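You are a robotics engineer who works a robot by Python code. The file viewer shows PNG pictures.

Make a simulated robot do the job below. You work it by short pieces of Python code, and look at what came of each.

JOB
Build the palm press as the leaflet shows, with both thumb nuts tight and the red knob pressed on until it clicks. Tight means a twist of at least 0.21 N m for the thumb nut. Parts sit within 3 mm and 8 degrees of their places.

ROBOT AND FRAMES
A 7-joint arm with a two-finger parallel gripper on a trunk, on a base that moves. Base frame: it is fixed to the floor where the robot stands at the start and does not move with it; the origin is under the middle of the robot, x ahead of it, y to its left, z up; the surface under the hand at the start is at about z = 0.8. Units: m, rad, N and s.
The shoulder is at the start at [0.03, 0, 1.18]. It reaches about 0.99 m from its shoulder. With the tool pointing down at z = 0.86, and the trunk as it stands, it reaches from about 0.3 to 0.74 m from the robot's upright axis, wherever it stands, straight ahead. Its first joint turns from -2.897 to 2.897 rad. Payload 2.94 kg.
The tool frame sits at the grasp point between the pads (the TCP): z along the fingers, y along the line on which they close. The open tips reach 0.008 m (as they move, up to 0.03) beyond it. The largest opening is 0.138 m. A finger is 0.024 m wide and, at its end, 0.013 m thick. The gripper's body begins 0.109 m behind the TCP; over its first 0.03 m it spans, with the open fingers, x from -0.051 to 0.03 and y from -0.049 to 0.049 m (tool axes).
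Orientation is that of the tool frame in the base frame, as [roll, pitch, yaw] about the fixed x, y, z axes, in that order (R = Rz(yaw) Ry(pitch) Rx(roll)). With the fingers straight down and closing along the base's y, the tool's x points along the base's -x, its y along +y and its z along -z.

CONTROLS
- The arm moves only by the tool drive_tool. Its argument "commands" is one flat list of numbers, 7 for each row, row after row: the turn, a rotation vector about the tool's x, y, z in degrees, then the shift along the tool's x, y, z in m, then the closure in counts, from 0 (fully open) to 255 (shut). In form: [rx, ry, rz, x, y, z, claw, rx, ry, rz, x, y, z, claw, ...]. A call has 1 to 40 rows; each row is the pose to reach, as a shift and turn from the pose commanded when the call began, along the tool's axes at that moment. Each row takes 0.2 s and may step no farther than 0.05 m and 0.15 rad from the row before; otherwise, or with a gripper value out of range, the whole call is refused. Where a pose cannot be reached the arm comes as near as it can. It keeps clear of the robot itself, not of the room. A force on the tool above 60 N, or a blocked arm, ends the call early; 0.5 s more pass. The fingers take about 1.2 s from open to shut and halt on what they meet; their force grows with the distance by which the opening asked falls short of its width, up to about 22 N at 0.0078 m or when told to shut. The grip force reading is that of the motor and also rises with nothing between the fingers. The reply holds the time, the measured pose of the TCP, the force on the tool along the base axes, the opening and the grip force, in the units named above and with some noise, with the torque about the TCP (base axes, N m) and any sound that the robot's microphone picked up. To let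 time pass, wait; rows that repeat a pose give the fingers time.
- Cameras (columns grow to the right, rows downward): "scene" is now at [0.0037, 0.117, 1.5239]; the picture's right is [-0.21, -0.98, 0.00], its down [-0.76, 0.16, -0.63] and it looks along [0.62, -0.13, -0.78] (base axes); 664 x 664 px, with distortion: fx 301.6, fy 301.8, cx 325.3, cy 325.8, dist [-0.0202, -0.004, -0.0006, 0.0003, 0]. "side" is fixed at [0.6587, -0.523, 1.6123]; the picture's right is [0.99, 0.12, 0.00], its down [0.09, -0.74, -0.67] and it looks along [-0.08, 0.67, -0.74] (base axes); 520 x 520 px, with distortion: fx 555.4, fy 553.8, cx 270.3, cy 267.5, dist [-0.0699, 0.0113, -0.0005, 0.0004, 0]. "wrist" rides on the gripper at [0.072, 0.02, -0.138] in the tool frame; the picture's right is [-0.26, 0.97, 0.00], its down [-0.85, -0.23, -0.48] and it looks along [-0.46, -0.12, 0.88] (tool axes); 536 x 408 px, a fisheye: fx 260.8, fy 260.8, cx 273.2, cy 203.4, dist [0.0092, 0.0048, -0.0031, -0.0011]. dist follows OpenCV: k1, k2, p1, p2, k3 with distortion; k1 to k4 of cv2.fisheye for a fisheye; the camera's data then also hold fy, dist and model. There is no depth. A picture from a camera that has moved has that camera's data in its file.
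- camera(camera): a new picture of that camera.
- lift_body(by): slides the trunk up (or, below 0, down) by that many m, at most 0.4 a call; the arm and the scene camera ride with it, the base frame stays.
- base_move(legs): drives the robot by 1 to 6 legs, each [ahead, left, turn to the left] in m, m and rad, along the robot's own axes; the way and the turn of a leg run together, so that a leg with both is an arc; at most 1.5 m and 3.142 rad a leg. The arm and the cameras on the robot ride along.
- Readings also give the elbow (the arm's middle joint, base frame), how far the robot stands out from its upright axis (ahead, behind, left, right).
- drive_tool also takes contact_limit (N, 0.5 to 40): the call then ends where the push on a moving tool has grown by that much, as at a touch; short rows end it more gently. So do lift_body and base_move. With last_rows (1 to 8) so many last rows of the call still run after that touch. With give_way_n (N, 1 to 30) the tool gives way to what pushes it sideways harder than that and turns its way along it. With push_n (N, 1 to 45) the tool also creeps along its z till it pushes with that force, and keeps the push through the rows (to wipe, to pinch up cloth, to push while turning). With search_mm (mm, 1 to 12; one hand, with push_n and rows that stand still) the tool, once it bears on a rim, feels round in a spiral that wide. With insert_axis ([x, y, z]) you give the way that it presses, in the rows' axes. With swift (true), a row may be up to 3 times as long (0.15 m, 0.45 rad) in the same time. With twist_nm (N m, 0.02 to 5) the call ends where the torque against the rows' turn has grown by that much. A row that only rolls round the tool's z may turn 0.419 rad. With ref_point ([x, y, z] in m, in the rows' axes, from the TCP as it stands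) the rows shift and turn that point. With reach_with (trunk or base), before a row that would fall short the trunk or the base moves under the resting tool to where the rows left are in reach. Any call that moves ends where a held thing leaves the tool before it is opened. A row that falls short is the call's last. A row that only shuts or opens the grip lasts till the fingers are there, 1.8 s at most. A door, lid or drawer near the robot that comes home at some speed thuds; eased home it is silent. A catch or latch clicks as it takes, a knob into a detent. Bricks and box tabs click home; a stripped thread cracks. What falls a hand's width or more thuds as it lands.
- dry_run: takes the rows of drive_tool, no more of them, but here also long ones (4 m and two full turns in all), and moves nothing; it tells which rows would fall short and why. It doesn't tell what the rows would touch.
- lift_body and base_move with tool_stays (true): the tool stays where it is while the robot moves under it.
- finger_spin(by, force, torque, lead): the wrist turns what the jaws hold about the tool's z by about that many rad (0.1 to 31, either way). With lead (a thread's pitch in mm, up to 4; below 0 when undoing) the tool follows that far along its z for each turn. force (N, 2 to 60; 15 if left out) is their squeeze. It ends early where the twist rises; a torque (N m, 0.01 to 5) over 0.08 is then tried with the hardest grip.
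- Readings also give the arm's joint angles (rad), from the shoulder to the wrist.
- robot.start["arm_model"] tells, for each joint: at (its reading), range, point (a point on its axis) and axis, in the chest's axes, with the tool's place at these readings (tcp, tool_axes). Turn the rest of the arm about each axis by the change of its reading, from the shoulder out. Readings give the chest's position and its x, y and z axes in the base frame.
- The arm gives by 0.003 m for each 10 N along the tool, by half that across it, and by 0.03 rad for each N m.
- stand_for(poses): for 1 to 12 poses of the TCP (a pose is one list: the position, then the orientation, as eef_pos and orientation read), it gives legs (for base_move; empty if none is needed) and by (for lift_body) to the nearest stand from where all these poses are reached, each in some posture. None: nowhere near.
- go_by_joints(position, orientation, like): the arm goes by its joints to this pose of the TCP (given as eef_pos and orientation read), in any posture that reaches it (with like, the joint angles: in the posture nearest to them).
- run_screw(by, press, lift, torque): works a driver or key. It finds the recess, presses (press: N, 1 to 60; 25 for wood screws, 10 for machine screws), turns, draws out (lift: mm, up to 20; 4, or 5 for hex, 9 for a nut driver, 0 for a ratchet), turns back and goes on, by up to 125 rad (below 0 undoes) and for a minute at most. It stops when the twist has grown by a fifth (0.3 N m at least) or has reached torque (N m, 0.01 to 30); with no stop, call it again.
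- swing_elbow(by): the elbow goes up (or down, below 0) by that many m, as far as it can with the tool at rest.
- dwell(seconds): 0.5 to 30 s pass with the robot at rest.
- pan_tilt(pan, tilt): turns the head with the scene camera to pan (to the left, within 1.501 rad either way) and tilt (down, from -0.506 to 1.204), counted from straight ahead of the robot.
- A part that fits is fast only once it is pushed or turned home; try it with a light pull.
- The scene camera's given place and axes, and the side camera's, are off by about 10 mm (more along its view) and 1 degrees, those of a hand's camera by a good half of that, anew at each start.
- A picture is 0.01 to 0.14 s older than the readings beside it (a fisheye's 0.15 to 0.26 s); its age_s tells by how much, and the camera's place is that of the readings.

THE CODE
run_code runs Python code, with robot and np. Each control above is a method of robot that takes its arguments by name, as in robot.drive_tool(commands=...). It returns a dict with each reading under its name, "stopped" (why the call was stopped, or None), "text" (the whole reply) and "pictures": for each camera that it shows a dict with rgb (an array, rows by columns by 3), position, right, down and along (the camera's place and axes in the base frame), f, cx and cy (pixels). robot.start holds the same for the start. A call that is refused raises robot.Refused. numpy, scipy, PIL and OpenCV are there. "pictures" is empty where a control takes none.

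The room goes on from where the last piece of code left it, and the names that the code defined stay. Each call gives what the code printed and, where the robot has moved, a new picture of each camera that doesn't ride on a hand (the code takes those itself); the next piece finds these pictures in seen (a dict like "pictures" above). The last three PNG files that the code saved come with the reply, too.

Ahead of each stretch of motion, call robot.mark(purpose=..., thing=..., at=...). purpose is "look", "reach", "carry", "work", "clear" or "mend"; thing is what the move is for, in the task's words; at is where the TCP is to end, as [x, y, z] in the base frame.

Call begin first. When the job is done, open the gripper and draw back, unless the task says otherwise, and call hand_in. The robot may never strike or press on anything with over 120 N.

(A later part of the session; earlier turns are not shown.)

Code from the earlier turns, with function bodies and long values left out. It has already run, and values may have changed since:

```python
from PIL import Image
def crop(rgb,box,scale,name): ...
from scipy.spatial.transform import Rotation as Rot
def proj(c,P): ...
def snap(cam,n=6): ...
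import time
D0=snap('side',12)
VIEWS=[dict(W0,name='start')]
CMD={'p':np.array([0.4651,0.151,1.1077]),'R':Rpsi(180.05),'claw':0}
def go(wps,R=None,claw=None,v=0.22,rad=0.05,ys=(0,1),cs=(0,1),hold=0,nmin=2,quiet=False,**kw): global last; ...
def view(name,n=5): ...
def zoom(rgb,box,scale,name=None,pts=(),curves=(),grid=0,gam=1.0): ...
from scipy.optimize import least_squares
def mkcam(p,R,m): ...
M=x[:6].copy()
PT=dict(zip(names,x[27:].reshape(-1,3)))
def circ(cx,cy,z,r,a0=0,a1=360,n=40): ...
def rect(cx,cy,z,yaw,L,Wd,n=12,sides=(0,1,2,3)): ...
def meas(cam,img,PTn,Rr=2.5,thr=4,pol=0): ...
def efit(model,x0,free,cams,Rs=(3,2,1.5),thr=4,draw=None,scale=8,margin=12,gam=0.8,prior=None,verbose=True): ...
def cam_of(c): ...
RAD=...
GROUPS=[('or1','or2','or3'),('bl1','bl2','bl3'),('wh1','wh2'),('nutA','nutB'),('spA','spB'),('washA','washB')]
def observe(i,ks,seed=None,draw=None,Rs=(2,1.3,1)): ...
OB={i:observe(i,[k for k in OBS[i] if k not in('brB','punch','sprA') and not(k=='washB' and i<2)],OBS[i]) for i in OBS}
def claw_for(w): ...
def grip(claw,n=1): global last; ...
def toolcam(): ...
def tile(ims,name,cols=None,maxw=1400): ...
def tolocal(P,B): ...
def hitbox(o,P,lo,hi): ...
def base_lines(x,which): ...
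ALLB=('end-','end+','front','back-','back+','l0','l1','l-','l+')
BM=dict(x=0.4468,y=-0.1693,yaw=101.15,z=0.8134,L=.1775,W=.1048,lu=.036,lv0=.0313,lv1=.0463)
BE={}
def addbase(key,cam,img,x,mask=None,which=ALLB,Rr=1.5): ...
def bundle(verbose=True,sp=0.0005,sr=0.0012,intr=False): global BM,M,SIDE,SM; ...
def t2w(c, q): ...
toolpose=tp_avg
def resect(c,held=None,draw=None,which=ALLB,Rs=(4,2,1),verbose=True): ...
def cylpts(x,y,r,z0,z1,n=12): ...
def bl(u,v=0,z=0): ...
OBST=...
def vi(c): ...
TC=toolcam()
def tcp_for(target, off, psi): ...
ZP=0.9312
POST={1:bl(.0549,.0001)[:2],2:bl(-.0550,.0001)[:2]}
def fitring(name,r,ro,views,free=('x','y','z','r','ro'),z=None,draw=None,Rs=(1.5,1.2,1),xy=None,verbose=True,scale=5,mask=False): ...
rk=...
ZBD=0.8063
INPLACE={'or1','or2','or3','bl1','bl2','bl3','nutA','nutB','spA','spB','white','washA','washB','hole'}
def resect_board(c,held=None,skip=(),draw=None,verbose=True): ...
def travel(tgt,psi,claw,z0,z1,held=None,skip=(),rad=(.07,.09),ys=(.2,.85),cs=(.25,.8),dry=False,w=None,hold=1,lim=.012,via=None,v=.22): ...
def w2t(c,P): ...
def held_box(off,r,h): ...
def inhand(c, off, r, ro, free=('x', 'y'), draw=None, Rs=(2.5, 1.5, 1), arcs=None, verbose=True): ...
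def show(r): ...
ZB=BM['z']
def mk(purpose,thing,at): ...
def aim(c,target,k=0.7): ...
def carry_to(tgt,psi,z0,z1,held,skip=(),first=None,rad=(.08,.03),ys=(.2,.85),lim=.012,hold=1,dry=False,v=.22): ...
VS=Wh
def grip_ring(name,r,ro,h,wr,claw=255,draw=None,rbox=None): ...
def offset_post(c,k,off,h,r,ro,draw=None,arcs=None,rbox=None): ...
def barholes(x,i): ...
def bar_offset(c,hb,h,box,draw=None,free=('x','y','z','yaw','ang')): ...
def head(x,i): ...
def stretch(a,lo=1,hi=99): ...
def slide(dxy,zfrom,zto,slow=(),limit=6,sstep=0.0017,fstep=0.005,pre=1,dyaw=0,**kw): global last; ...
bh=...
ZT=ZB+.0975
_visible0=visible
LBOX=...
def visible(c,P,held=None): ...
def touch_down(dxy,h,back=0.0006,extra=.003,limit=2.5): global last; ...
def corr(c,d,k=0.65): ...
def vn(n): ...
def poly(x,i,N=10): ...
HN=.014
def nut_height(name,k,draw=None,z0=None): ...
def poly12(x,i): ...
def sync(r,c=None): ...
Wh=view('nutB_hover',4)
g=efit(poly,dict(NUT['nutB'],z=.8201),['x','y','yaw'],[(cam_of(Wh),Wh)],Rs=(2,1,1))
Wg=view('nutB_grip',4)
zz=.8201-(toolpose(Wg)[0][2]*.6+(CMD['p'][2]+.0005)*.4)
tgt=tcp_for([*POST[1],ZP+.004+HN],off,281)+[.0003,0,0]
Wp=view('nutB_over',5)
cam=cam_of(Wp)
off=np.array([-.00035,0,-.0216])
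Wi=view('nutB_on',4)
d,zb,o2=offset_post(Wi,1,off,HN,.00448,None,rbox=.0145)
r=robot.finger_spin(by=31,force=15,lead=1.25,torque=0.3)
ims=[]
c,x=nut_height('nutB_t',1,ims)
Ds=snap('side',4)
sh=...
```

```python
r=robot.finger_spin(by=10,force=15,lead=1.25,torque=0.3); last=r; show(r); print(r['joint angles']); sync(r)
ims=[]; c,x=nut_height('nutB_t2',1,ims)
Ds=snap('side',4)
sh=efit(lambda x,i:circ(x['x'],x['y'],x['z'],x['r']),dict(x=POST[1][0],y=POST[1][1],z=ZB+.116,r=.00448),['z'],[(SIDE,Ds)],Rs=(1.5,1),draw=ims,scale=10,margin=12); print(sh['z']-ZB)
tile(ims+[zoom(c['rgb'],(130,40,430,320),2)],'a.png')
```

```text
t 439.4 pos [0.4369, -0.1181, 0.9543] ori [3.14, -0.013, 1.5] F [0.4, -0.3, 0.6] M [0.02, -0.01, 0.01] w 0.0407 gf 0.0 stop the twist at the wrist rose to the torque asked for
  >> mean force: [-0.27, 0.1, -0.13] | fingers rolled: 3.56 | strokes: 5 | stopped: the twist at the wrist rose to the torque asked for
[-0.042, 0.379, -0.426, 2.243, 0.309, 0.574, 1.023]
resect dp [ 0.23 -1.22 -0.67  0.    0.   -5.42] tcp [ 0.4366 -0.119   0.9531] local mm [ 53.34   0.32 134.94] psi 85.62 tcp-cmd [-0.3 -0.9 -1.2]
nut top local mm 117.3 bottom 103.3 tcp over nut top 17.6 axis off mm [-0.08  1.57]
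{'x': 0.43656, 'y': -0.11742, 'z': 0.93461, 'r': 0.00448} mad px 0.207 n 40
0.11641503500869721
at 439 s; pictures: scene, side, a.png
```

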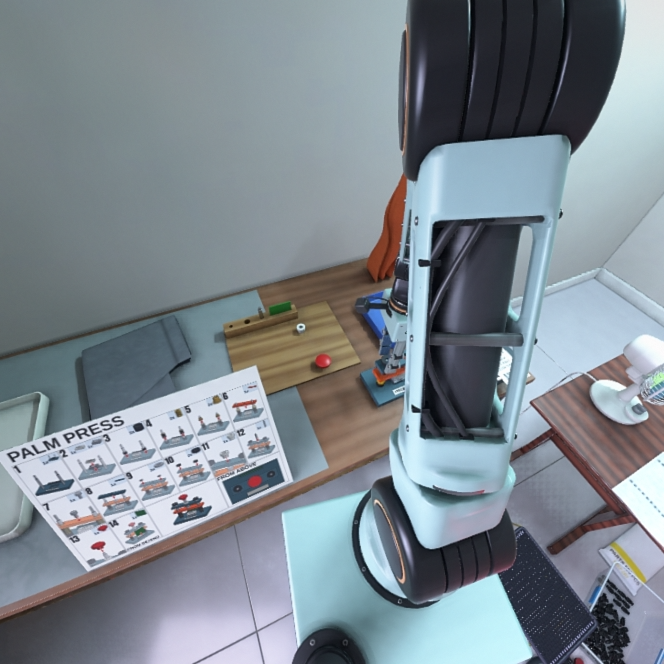

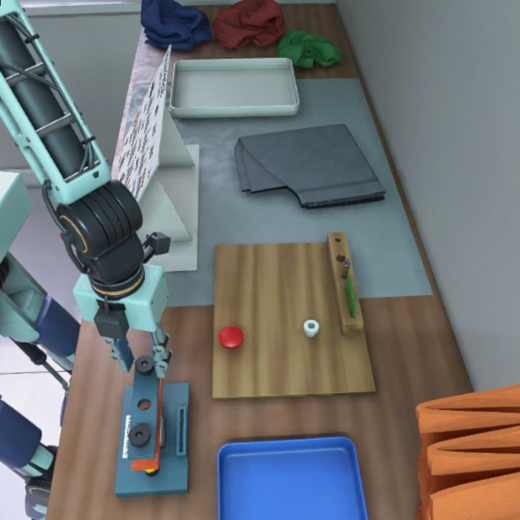

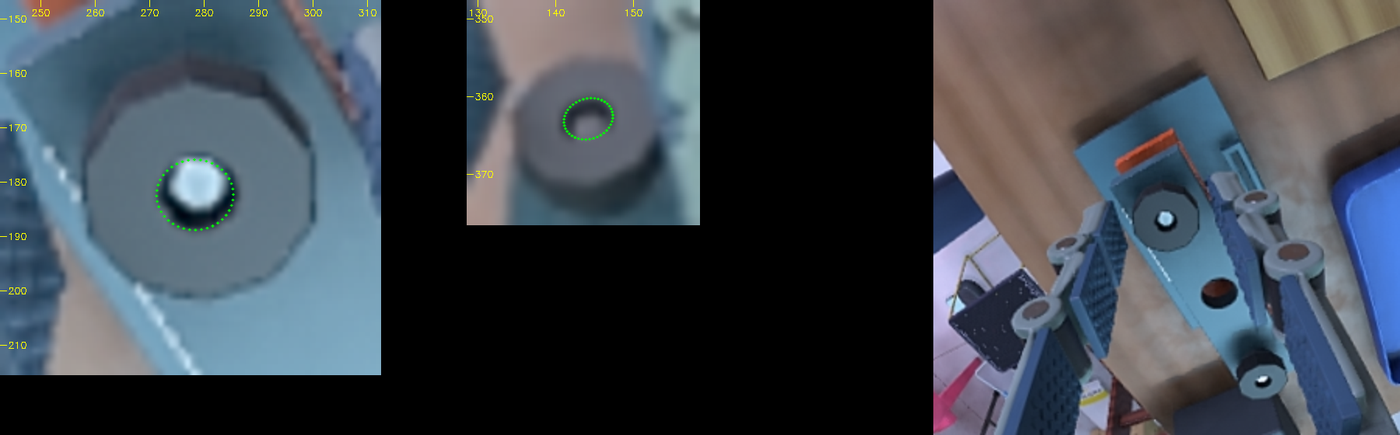

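```python
wh=('end-','end+','front','back-','back+')
for im in (D0,Ds):
    P,T_=base_lines(BM,wh); Q=tolocal(P,BM); o=tolocal(SIDE['position'],BM)[0]; mk_=np.ones(len(P),bool)
    for lo,hi in LBOX+[((.0,-.06,.1),(.11,.06,.3))]: mk_&=~hitbox(o,Q,lo,hi)
    x=efit(lambda x,i:tuple(a[mk_] for a in base_lines(x,wh)),BM,['x','y','yaw'],[(SIDE,im)],Rs=(2,1),verbose=False); print({k:round(float(x[k]),5) for k in('x','y','yaw')},mk_.sum())
ims=[]
for n in('bl_hover','spA_hover','sprA_pre','brA_pre'):
    c_=vn(n); cam=cam_of(c_); uv=proj(cam,PT['white']-[0,0,.01])[0]
    if 25<uv[0]<510 and 25<uv[1]<380:
        cur=[proj(cam,circ(*PT['white'][:2],z,r_,0,358)[0]) for z,r_ in((.8273,.013),(.8223,.013),(ZBD,.009))]
        ims+= [zoom(c_['rgb'],(uv[0]-25,uv[1]-25,uv[0]+25,uv[1]+25),7,gam=1.2),zoom(c_['rgb'],(uv[0]-25,uv[1]-25,uv[0]+25,uv[1]+25),7,curves=cur,gam=1.2)]
tile(ims,'a.png',4)
tile([zoom(vn('waB_hover')['rgb'],(115,110,185,290),5,grid=10,gam=.7),zoom(VS['rgb'],(370,165,430,230),9,grid=10,gam=.7),zoom(vn('pu_hover')['rgb'],(215,10,265,60),9,grid=10,gam=.8)],'b.png')
```

```text
{'x': 0.44725, 'y': -0.1715, 'yaw': 100.99858} 82
{'x': 0.44711, 'y': -0.1715, 'yaw': 101.05306} 82
at 439 s; pictures: a.png, b.png
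```

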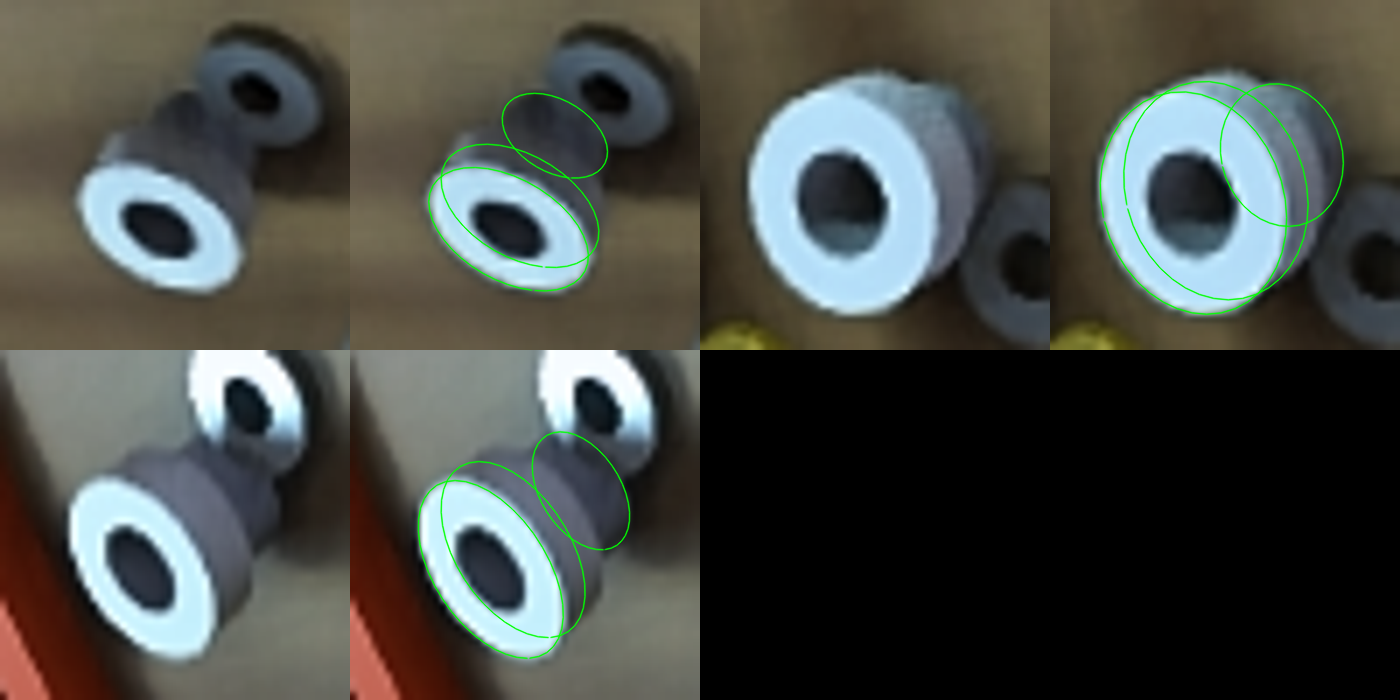

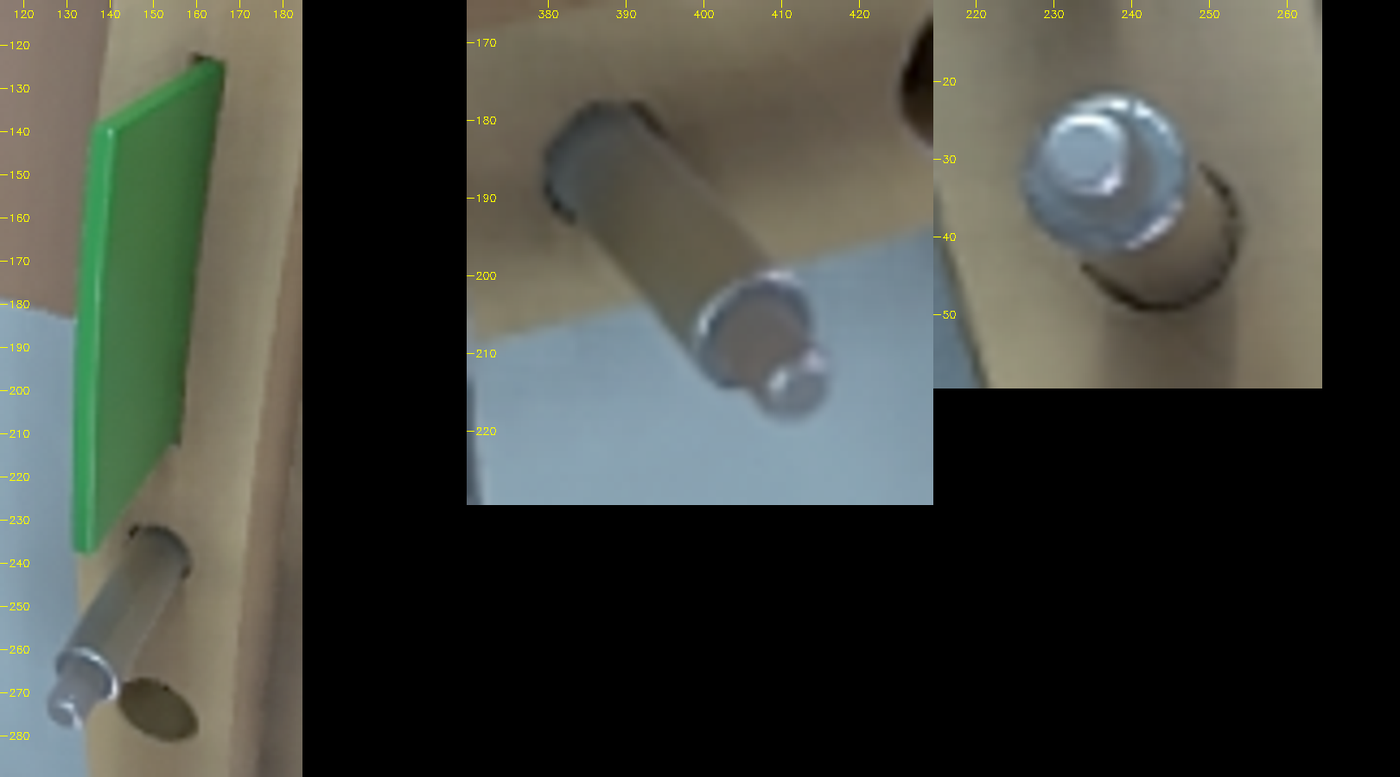

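```python
for n in('spA_hover','spB_hover','sprB_hover','brB_hover','or_pre','bl_hover','pu_hover'):
    c_=vn(n); OB[vi(c_)]=dict(c_['obs'])
PT['BH']=np.array([bh['x'],bh['y'],ZT]); RAD['BH']=.00935
PT['N1']=np.array([*POST[1],ZB+.116]); PT['N2']=np.array([*POST[2],ZB+.116]); RAD['N1']=RAD['N2']=.00448
LBOX[3]=((.039,-.016,0),(.071,.016,.118))
ims=[]; HB_=((-.016,-.016,.015),(.016,.016,.036))
for n,ks in(('nutA_t',['BH','N2']),('nutB_over',['BH']),('nutB_on',['BH']),('nutB_t',['BH','N2']),('nutB_t2',['BH','N1','N2'])):
    c_=vn(n); i=vi(c_); OB[i]=observe(i,ks,draw=ims,Rs=(2.5,1.5,1))
    addbase(i,cam_of(c_),c_,BM,visible(c_,base_lines(BM,ALLB)[0],HB_),Rr=2)
LB_=LBOX; LBOX=[((-.068,-.013,0),(-.042,.013,.114)),((.042,-.013,0),(.068,.013,.114))]
for n in('sprB_over','brA_in','spB_over2'):
    c_=vn(n); addbase(vi(c_),cam_of(c_),c_,BM,visible(c_,base_lines(BM,ALLB)[0],((-.02,-.014,.01),(.014,.014,.05))),Rr=1.5)
LBOX=LB_
GROUPS.append(('N1','N2'))
for k in('nutA','nutB','spA','spB','washA','washB'): pass
tile(ims,'a.png',5)
SAVE=dict(M=M.copy(),BM=dict(BM),PT={k:v.copy() for k,v in PT.items()})
t=time.time(); s=bundle(sp=.0008,sr=.001,verbose=False); print(time.time()-t)
print(np.round((M-SAVE['M'])*1e3,2))
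for k in('BH','N1','N2'): print(k,np.round(tolocal(PT[k],BM)[0]*1e3,2))
for k in('white','hole','nutB','bl2'): print(k,np.round((PT[k]-SAVE['PT'][k])*1e3,2))
for i in sorted(set(OB)|{k for k in BE if k!='side'}): print(VIEWS[i]['name'],np.round(VIEWS[i]['dp']*1e3,1))
```

```text
cost 147.1 m [-5.16 -5.83  4.12 -2.56  1.93 -3.44 11.67  7.96 28.72] 
 sd [0.19 0.17 0.74 0.72 0.72 0.88 0.11 0.68 0.83] intr [-0. -0. -0. -0.] [0. 0. 0. 0.]
base {'x': 0.4468, 'y': -0.1711, 'z': 0.8177, 'yaw': 101.0109, 'L': 0.1752, 'W': 0.1031, 'lu': 0.0352, 'lv0': 0.0306, 'lv1': 0.045} [0.25 0.27 0.83 0.06 0.24 0.15 0.08 0.08 0.08]
rms {'p0': 0.07, 'p1': 0.08, 'p2': 0.06, 'p3': 0.05, 'p7': 0.05, 'p11': 0.05, 'p15': 0.05, 'p19': 0.07, 'p28': 0.05, 'p36': 0.06, 'p40': 0.06, 'p50': 0.05, 'p45': 0.05, 'p69': 0.07, 'p72': 0.09, 'p73': 0.09, 'p74': 0.11, 'p75': 0.04, 'pside': 0.08, 'b0': 0.34, 'b1': 0.37, 'b7': 0.15, 'b8': 0.14, 'bside': 0.16, 'b10': 0.16, 'b69': 0.22, 'b72': 0.17, 'b73': 0.17, 'b74': 0.17, 'b75': 0.43, 'b30': 0.24, 'b35': 0.17, 'b22': 0.16, 'f': 0.28}
16.711957693099976
[-0.1  -0.19 -0.01  0.72  0.95  1.43]
BH [-0.77 -0.62 99.58]
N1 [ 54.41  -0.08 117.86]
N2 [-54.74  -0.15 117.86]
white [ 0.14  0.04 -0.62]
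hole [ 0.35  0.24 -0.56]
nutB [ 0.06  0.36 -0.52]
bl2 [ 0.12  0.28 -0.27]
start [-0.1  0.6  0.9 -0.3  0.1  0.1]
afterbase [ 0.9  0.7 -0.4 -0.1  0.3  0.4]
die_hover [-1.3 -0.  -0.6 -0.2  0.7  1. ]
die_pre [-0.2 -0.5 -0.4  0.1 -0.1 -0.9]
die_over3 [ 0.5  0.2 -0.3  0.6 -0.4  0.2]
die_low [-0.1 -0.7 -1.5 -0.   0.  -0.1]
die_rel [-0.3  0.3  0.6  0.1  0.1 -0.1]
wp_hover [-0.1 -0.2  1.1  0.1 -0.2 -0.5]
spA_hover [ 0.3 -0.2  0.2 -0.1 -0.2  0.4]
spB_hover [ 0.2  0.3 -0.7 -0.3 -0.4 -0.3]
spB_over2 [ 0.  -0.4 -0.2 -0.3 -0.  -0. ]
sprB_hover [-1.7 -0.3 -0.1 -0.1  0.1 -0.5]
sprB_over [ 0.5  0.6  0.2 -0.1 -0.3 -0.1]
brA_in [ 0.4  0.5 -1.  -0.3  0.  -0.1]
brB_hover [-0.5 -0.2  0.7 -0.2  0.1  0.5]
or_pre [-0.3 -0.3  1.  -0.1 -0.1  0.1]
pu_hover [ 0.2  0.8  0.2  0.1  0.  -0.4]
bl_hover [ 0.5  0.2 -0.4  0.  -0.1  0.2]
nutA_t [ 0.5  0.1 -0.9 -0.1 -1.4 -0. ]
nutB_over [-0.1  1.1  0.8  0.1  0.4 -0.3]
nutB_on [-0.4 -0.9  0.4 -0.1  0.5 -0.2]
nutB_t [ 0.3 -1.  -0.2 -0.9 -0.2  0.8]
nutB_t2 [-0.2 -1.1  0.2 -0.6  0.2 -0.4]
at 439 s; pictures: a.png
```

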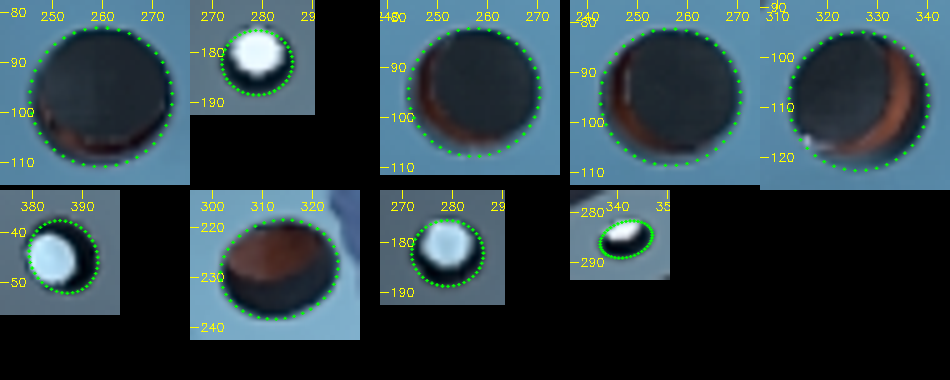

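```python
TC=toolcam(); ZB=BM['z']; ZT=ZB+.0982; ZP=ZB+.1137; POST={1:bl(.0549,0)[:2],2:bl(-.0551,0)[:2]}
PT['N1']=np.array([*POST[1],ZT+.0182]); PT['N2']=np.array([*POST[2],ZT+.0182]); PT['BH']=bl(-.00072,-.0005,.0982)
rk['x']+=.0003; rk['y']+=.0002; rk['z']-=.0005; ZBD=.8058
OBST['wa1']=cylpts(*POST[1],.0145,ZT,ZT+.0185)
def resect_top(c,ks=('N1','N2'),held=None,draw=None,use_base=False):
    c.pop('dp',None); i=vi(c); p,R=toolpose(c)
    if use_base: resect(c,held)
    for Rs in((3.5,2,1.3),(1.3,1)):
        o=observe(i,ks,Rs=Rs,draw=draw if len(Rs)==2 else None); P=np.array([PT[k] for k in ks]); uv=np.array([o[k] for k in ks])
        f=lambda d:np.r_[(proj(mkcam(p+d[:3],Rot.from_rotvec(d[3:]).as_matrix()@R,M),P)-uv).ravel()/.2,d[:3]/.0012,d[3:]/.001]
        s=least_squares(f,np.zeros(6),x_scale=.001); c['dp']=s.x
    print('top resect dp',np.round(s.x*1e3,1),'tcp local',np.round(tolocal(p+s.x[:3],BM)[0]*1e3,2),'tcp-cmd',np.round((p+s.x[:3]-c['cmd']['p'])*1e3,1),'res px',np.round(s.fun[:-6]*.2,2))
c=vn('nutB_t2'); sync(last,c); CMD['p']=CMD['p']+[.0002,0,0]
gp=np.array([PT['white'][0]+.0003,PT['white'][1],PT['white'][2]-.007+.0305])
mk('reach','white bushing',gp)
r=travel([gp[0],gp[1],0.870],101,claw_for(.037),1.02,0.98,rad=(.04,.07),skip=('top','wa1'),cs=(.3,.7),lim=.03,ys=(.15,.85))
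Wh=view('white_hover',4); resect_board(Wh)
g=fitring('white',.00618,.01304,[Wh],free=('x','y','z'))
print('in tool',np.round(w2t(Wh,PT['white'])*1e3,1),last['joint angles'])
crop(Wh['rgb'],(0,0,536,408),1.8,'a.png')
```

```text
near: {'post1': (np.float64(16.3), 0.0), 'white': (np.float64(13.9), 14.0), 'rack': (np.float64(21.1), 14.0), 'guard': (np.float64(29.2), 12.75)} rows 14
t 442.5 pos [0.6732, 0.0599, 0.8696] ori [-3.141, 0.004, 1.759] F [-0.3, 0.0, -0.5] M [-0.02, -0.03, 0.02] w 0.037 gf 0.1 stop None
   n 15 meas-cmd mm [ 0.4  1.4 -0.4] rot mrad [-4.  -0.2 -3.8]
board resect dp [-0.6  0.2 -0.1  0.   0.  -0. ] tcp [0.6727 0.0605 0.8694] tcp-cmd [-0.1  2.  -0.6] {'white': 0.01}
white {'x': 0.67249, 'y': 0.05764, 'z': 0.82459, 'r': 0.00618, 'ro': 0.01304} mad px 0.099 n 72
in tool [ -1.8   0.5 -42.7] [-0.271, 0.969, -0.26, 1.393, 0.29, 0.82, 1.3]
at 443 s; pictures: scene, side, a.png
```

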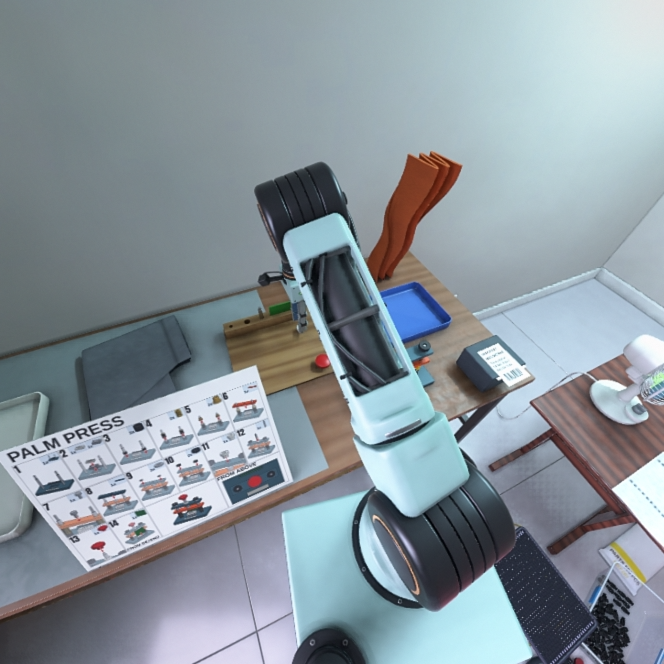

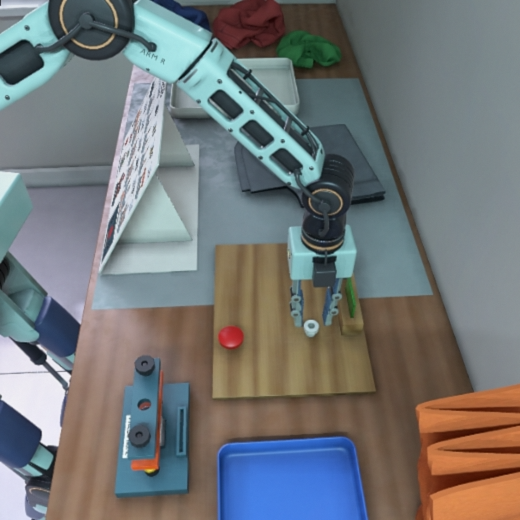

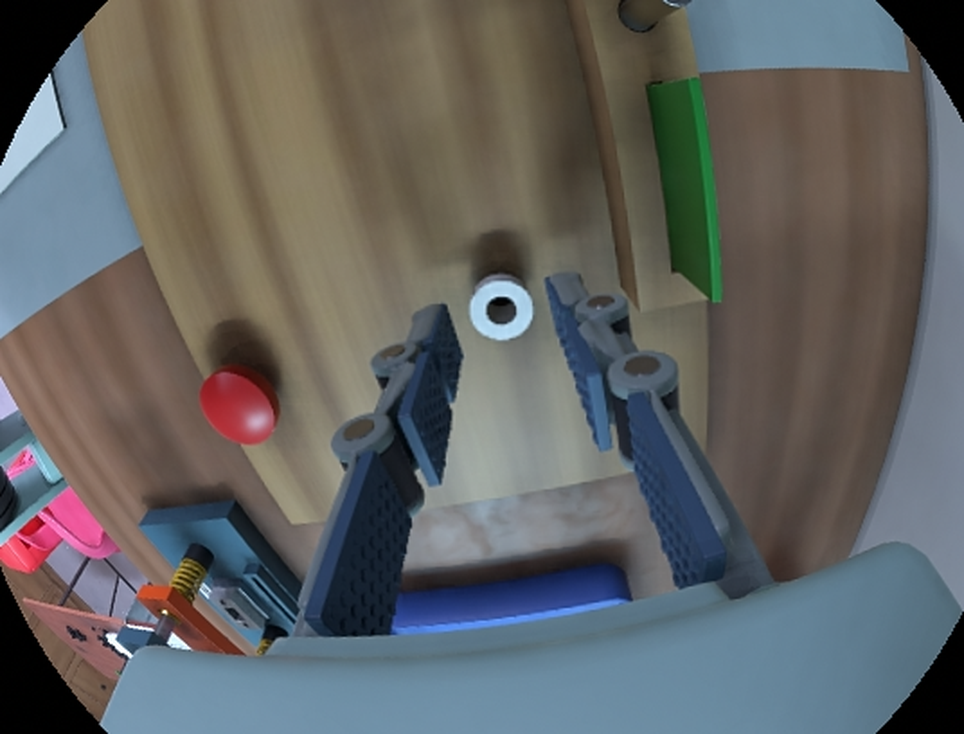

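```python
def rackm(x,sides=(0,1,2,3)): return rect(x['x'],x['y'],x['z'],x['yaw'],x['L'],x['W'],n=30,sides=sides)
RB=[((-.037,-.004,0),(.037,.004,.036)),((-.007,-.007,0),(.007,.007,.048))]
def rack_mask(c,P,held=None):
    m=_visible0(c,P,held); cam=cam_of(c); o=cam['position']; F_=dict(x=0,y=0,yaw=rk['yaw'],z=rk['z'])
    for (lo,hi),ctr in zip(RB,((.7376,.111),(.7256,.172))):
        B_=dict(F_,x=ctr[0],y=ctr[1]); m&=~hitbox(tolocal(o,B_)[0],tolocal(P,B_),lo,hi)
    d=P-o; m&=np.degrees(np.arccos(d@cam['along']/np.linalg.norm(d,axis=1)))<58
    return m
vs=[vn(n) for n in('spB_hover','sprB_hover','brB_hover','pu_hover','spA_hover','bl_hover')]
ms=[rack_mask(c_,rackm(rk)[0]) for c_ in vs]
rk=efit(lambda x,i:tuple(a[ms[i]] for a in rackm(x)),rk,['x','y','z','yaw','L','W'],[(cam_of(c_),c_) for c_ in vs],Rs=(1.5,1),thr=3)
def resect_rack(c,held=None,ks=()):
    c.pop('dp',None); p,R=toolpose(c); PTn=rackm(rk); m=rack_mask(c,PTn[0],held); P,T_=PTn[0][m],PTn[1][m]; d=np.zeros(6)
    for Rr in(3,1.5,1):
        cam=cam_of(c); e,n,w=meas(cam,c,(P,T_),Rr,3); o=observe(vi(c),ks,Rs=(Rr,1)) if ks else {}
        def f(d):
            cm=mkcam(p+d[:3],Rot.from_rotvec(d[3:]).as_matrix()@R,M)
            return np.r_[((proj(cm,P)-e)*n).sum(1)*w/.5,np.ravel([(proj(cm,PT[k])[0]-o[k])/.15 for k in ks]),d[:3]/.001,d[3:]/.001]
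        d=least_squares(f,d,x_scale=.001,loss='cauchy',f_scale=1.5).x; c['dp']=d
    print('rack resect dp',np.round(d*1e3,1),'tcp',np.round(p+d[:3],4),'tcp-cmd',np.round((p+d[:3]-c['cmd']['p'])*1e3,1),'n',int((w>0).sum()))
resect_rack(Wh,ks=('white',)); print('in tool',np.round(w2t(Wh,PT['white'])*1e3,1))
r=go([aim(Wh,gp-[.0003,0,0],0.8)],v=0.06)
r=grip(255); Wg=view('white_grip',4); assert .022<r['grip_width']<.029
INPLACE.discard('white'); OBST.pop('white'); HWB=.021
resect_rack(Wg,held=held_box(np.array([0,0,-.0235]),.013,HWB))
off=w2t(Wg,PT['white']); print('expected',np.round(off*1e3,2)); off[1]=0; ims=[]
off=inhand(Wg,off,.00618,.01304,draw=ims); inhand(Wg,off,.00618,.01304,free=('x','y','z'))
mk('carry','white bushing',PT['BH']+[0,0,.033])
tgt=tcp_for(PT['BH']+[0,0,.005+HWB],off,101)
r=carry_to(tgt,101,0.98,1.02,held_box(off,.013,HWB),skip=(),hold=1,rad=(.08,.035),lim=.02)
Wp=view('white_over',5); resect_top(Wp,draw=ims); off=inhand(Wp,off,.00618,.01304)
b=t2w(Wp,off-[0,0,HWB])[0]; d=PT['BH'][:2]-b[:2]; print('bottom above bar',(b[2]-ZT)*1e3,'needs',d*1e3)
cam=cam_of(Wp)
tile([zoom(Wp['rgb'],(250,140,308,205),9,curves=[proj(cam,circ(*PT['BH'],.00935,0,358)[0])],gam=.8),zoom(Wp['rgb'],(160,20,400,300),2)],'a.png')
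```

```text
{'x': 0.72623, 'y': 0.1756, 'z': 0.83765, 'yaw': 99.37, 'L': 0.23062, 'W': 0.03607} mad px 0.125 n 267
rack resect dp [-0.5  0.6  1.   0.1 -0.  -0. ] tcp [0.6727 0.061  0.8704] tcp-cmd [-0.1  2.4  0.4] n 27
in tool [ -2.2   0.6 -43.7]
t 443.5 pos [0.6715, 0.0565, 0.8502] ori [-3.141, 0.004, 1.759] F [0.4, -0.5, -0.2] M [0.02, -0.01, -0.01] w 0.037 gf 0.0 stop None
   n 3 meas-cmd mm [-1.  -0.1  0.3] rot mrad [-4.  -0.2 -3.8]
t 444.3 pos [0.6716, 0.0566, 0.8503] ori [-3.141, 0.004, 1.759] F [-0.1, 0.5, -0.3] M [-0.01, 0.02, 0.0] w 0.024 gf 21.7 stop None
  >> mean force: [-0.03, -0.04, 0.14]
rack resect dp [0.1 0.9 0.  0.  0.  0.1] tcp [0.6711 0.0578 0.8498] tcp-cmd [-1.4  1.2 -0.1] n 41
expected [  0.54  -1.52 -23.08]
{'x': 0.00053, 'y': 5e-05, 'z': -0.02308, 'r': 0.00618, 'ro': 0.01304} mad px 0.137 n 68
{'x': 0.00061, 'y': 4e-05, 'z': -0.02289, 'r': 0.00618, 'ro': 0.01304} mad px 0.132 n 68
near: {'top': (np.float64(5.2), 15.0)} rows 15
t 447.7 pos [0.4475, -0.1727, 0.9652] ori [-3.139, -0.001, 1.759] F [0.2, 0.6, -0.2] M [-0.01, 0.01, -0.02] w 0.024 gf 21.8 stop None
top resect dp [ 0.2  0.4  1.1 -0.1 -0.  -0.2] tcp local [ -0.6    0.07 148.95] tcp-cmd [-0.7  0.5  1.7] res px [ 0.04 -0.05 -0.05  0.06]
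{'x': 0.00051, 'y': 5e-05, 'z': -0.02308, 'r': 0.00618, 'ro': 0.01304} mad px 0.131 n 68
bottom above bar 6.668753653394366 needs [ 0.8503848  -0.51000795]
at 448 s; pictures: scene, side, a.png
```

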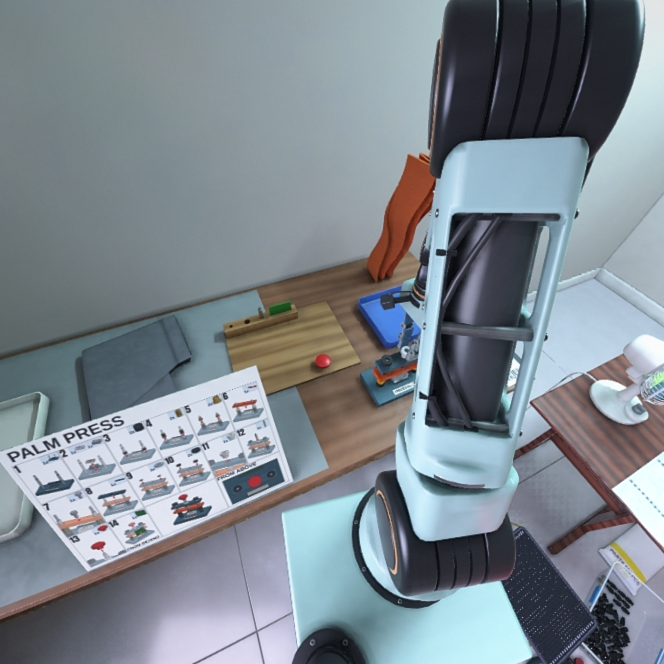

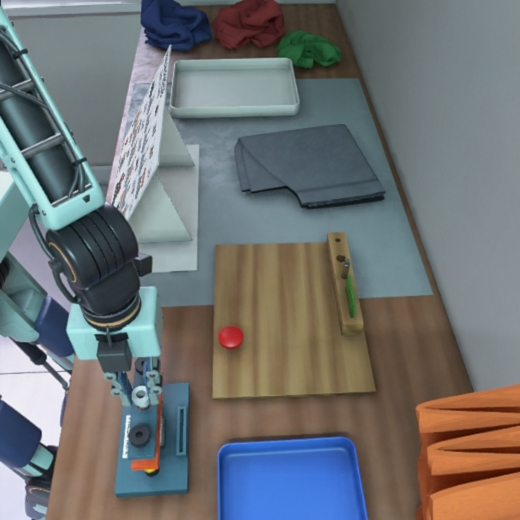

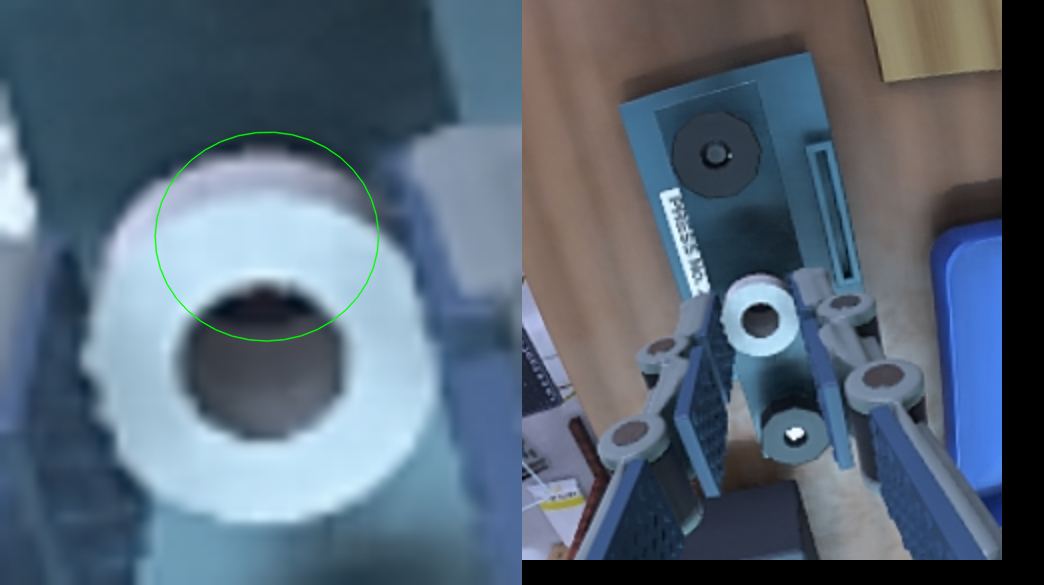

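```python
r=slide(corr(Wp,d,.45),b[2]-ZT-.0005,-.0140,slow=((.003,-.003),(-.009,-.02)),pre=0,limit=4,sstep=.0012,fstep=.003)
Wi=view('white_in',5); resect_top(Wi); o2=inhand(Wi,off,.00618,.01304)
print('top above bar, xy off',(t2w(Wi,o2)[0]-PT['BH'])*1e3)
zoom(Wi['rgb'],(200,60,370,270),3.5,'a.png',gam=.8)
```

```text
correction mm [ 0.65 -0.32]
t 449.2 pos [0.449, -0.1711, 0.9601] ori [-3.141, -0.001, 1.759] F [-0.4, 0.0, -0.3] M [-0.01, 0.03, -0.01] w 0.024 gf 21.8 stop stopped in row 5: the force on the tool changed by as much as was asked
   went down mm 5.1 of 20.2 rows 14
top resect dp [ 0.6 -0.2 -0.1 -0.  -0.  -0. ] tcp local [ -0.41  -1.73 141.86] tcp-cmd [ 0.3  1.4 -0.6] res px [ 0.01  0.   -0.01  0.  ]
{'x': 0.00051, 'y': 4e-05, 'z': -0.02308, 'r': 0.00618, 'ro': 0.01304} mad px 0.119 n 67
top above bar, xy off [ 0.99323352  1.04135305 20.57810869]
at 449 s; pictures: scene, side, a.png
```

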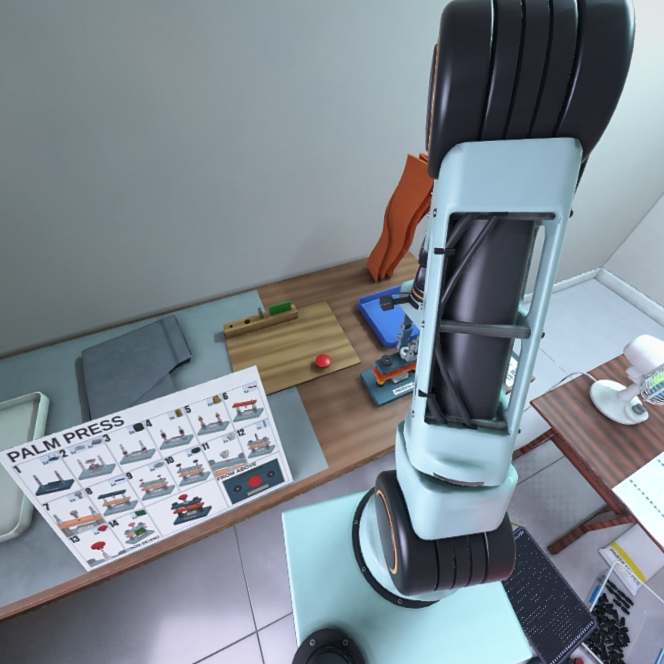

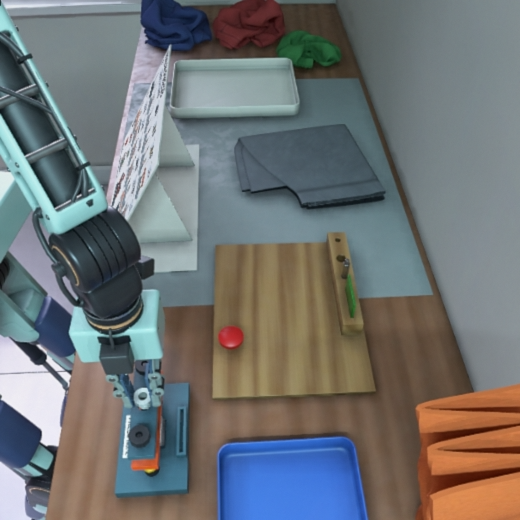

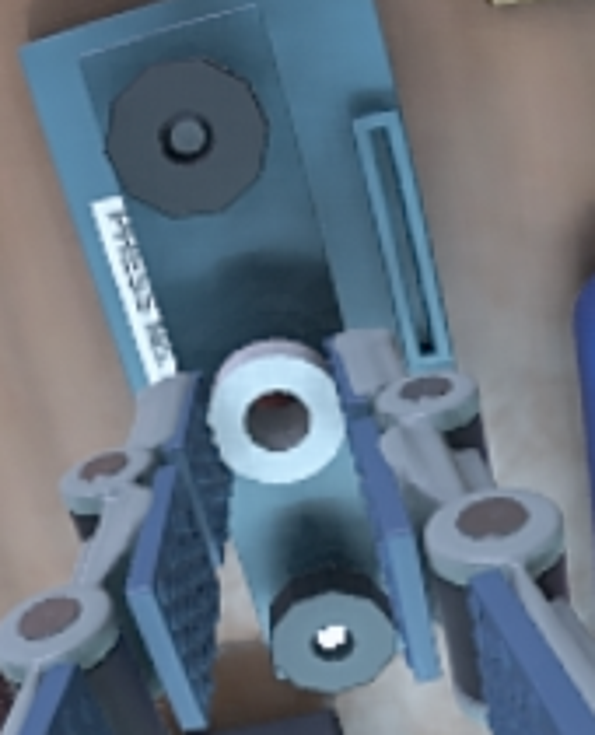

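```python
CMD['p'][2]=0.9595
r=slide(np.array([-.0008,-.0008]),-.0004,-.0140,slow=((.003,-.003),(-.009,-.02)),pre=1,limit=5,sstep=.0012,fstep=.003)
Wi=view('white_in2',5); resect_top(Wi); o2=inhand(Wi,off,.00618,.01304)
print('top above bar, xy off',(t2w(Wi,o2)[0]-PT['BH'])*1e3)
zoom(Wi['rgb'],(200,60,370,270),3.5,'a.png',gam=.8)
```

```text
t 451.6 pos [0.4478, -0.1725, 0.9489] ori [-3.141, 0.001, 1.759] F [-0.2, 0.9, 2.8] M [-0.02, 0.02, -0.01] w 0.024 gf 21.7 stop None
   went down mm 11.2 of 13.6 rows 11
top resect dp [-0.3 -0.1  0.7 -0.1 -0.  -0.6] tcp local [ -1.13  -0.1  131.71] tcp-cmd [-0.3  1.1  3.5] res px [ 0.1  -0.05 -0.14  0.06]
{'x': 0.00053, 'y': 5e-05, 'z': -0.02308, 'r': 0.00618, 'ro': 0.01304} mad px 0.129 n 68
top above bar, xy off [-0.46925171  0.0147303  10.42857313]
at 452 s; pictures: scene, side, a.png
```

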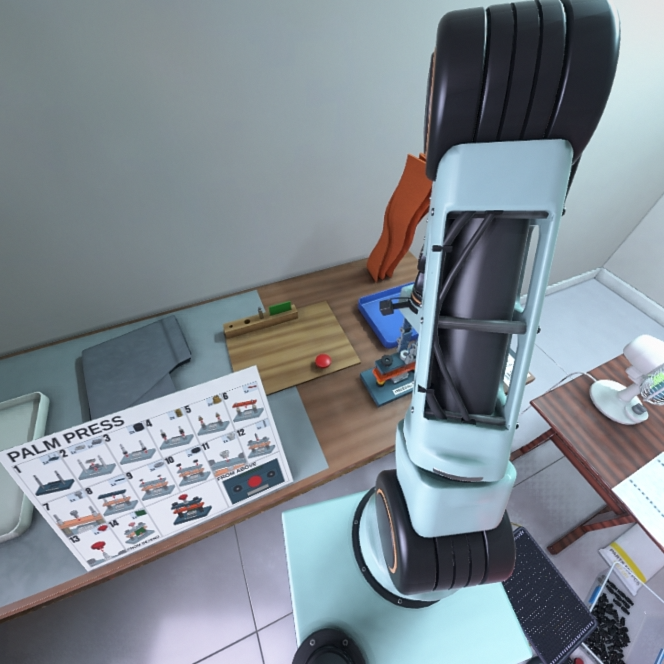

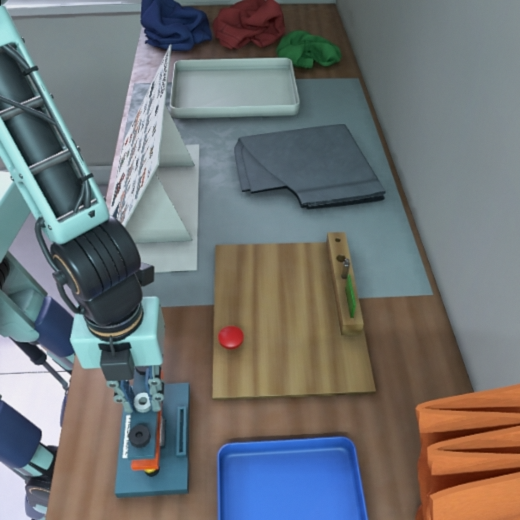

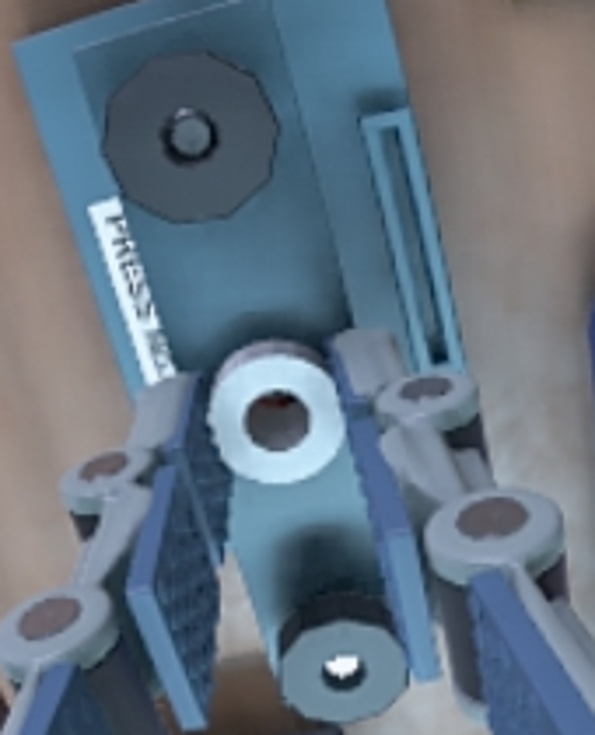

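```python
sc=snap('scene',6); sd=snap('side',6); wr=snap('wrist',4)
Image.fromarray(sc['rgb']).resize((1328,1328),Image.BICUBIC).save('sc.png')
Image.fromarray(sd['rgb']).resize((1300,1300),Image.BICUBIC).save('sd.png')
Image.fromarray(wr['rgb']).resize((1340,1020),Image.BICUBIC).save('wr.png')
print(last['text'])
```

```text
time_s: 451.6
eef_pos: [0.4478, -0.1725, 0.9489]
orientation: [-3.141, 0.001, 1.759]
wrist_force: [-0.2, 0.9, 2.8]
moment: [-0.02, 0.02, -0.01]
grip_width: 0.024
finger_force: 21.7
joint angles: [0.129, 0.447, -0.368, 2.147, 0.279, 0.593, 0.682]
elbow: [0.2694, -0.0376, 1.4927]
joints allow a turn about the tool's z of: [2.967, -4.887]
trunk travel left (down, up): [-0.401, 0.053]
robot x, y, heading: [0.0631, -0.0009, 0.001]
stands out: [0.442, 0.283, 0.283, 0.283]
chest position: [0.0594, 0.0007, 1.1801]
chest axes: [[1.0, -0.001, 0.0002], [0.001, 1.0, -0.0001], [-0.0002, 0.0001, 1.0]]
head pan, tilt: [-0.213, 0.89]
at 452 s; pictures: sc.png, sd.png, wr.png
```

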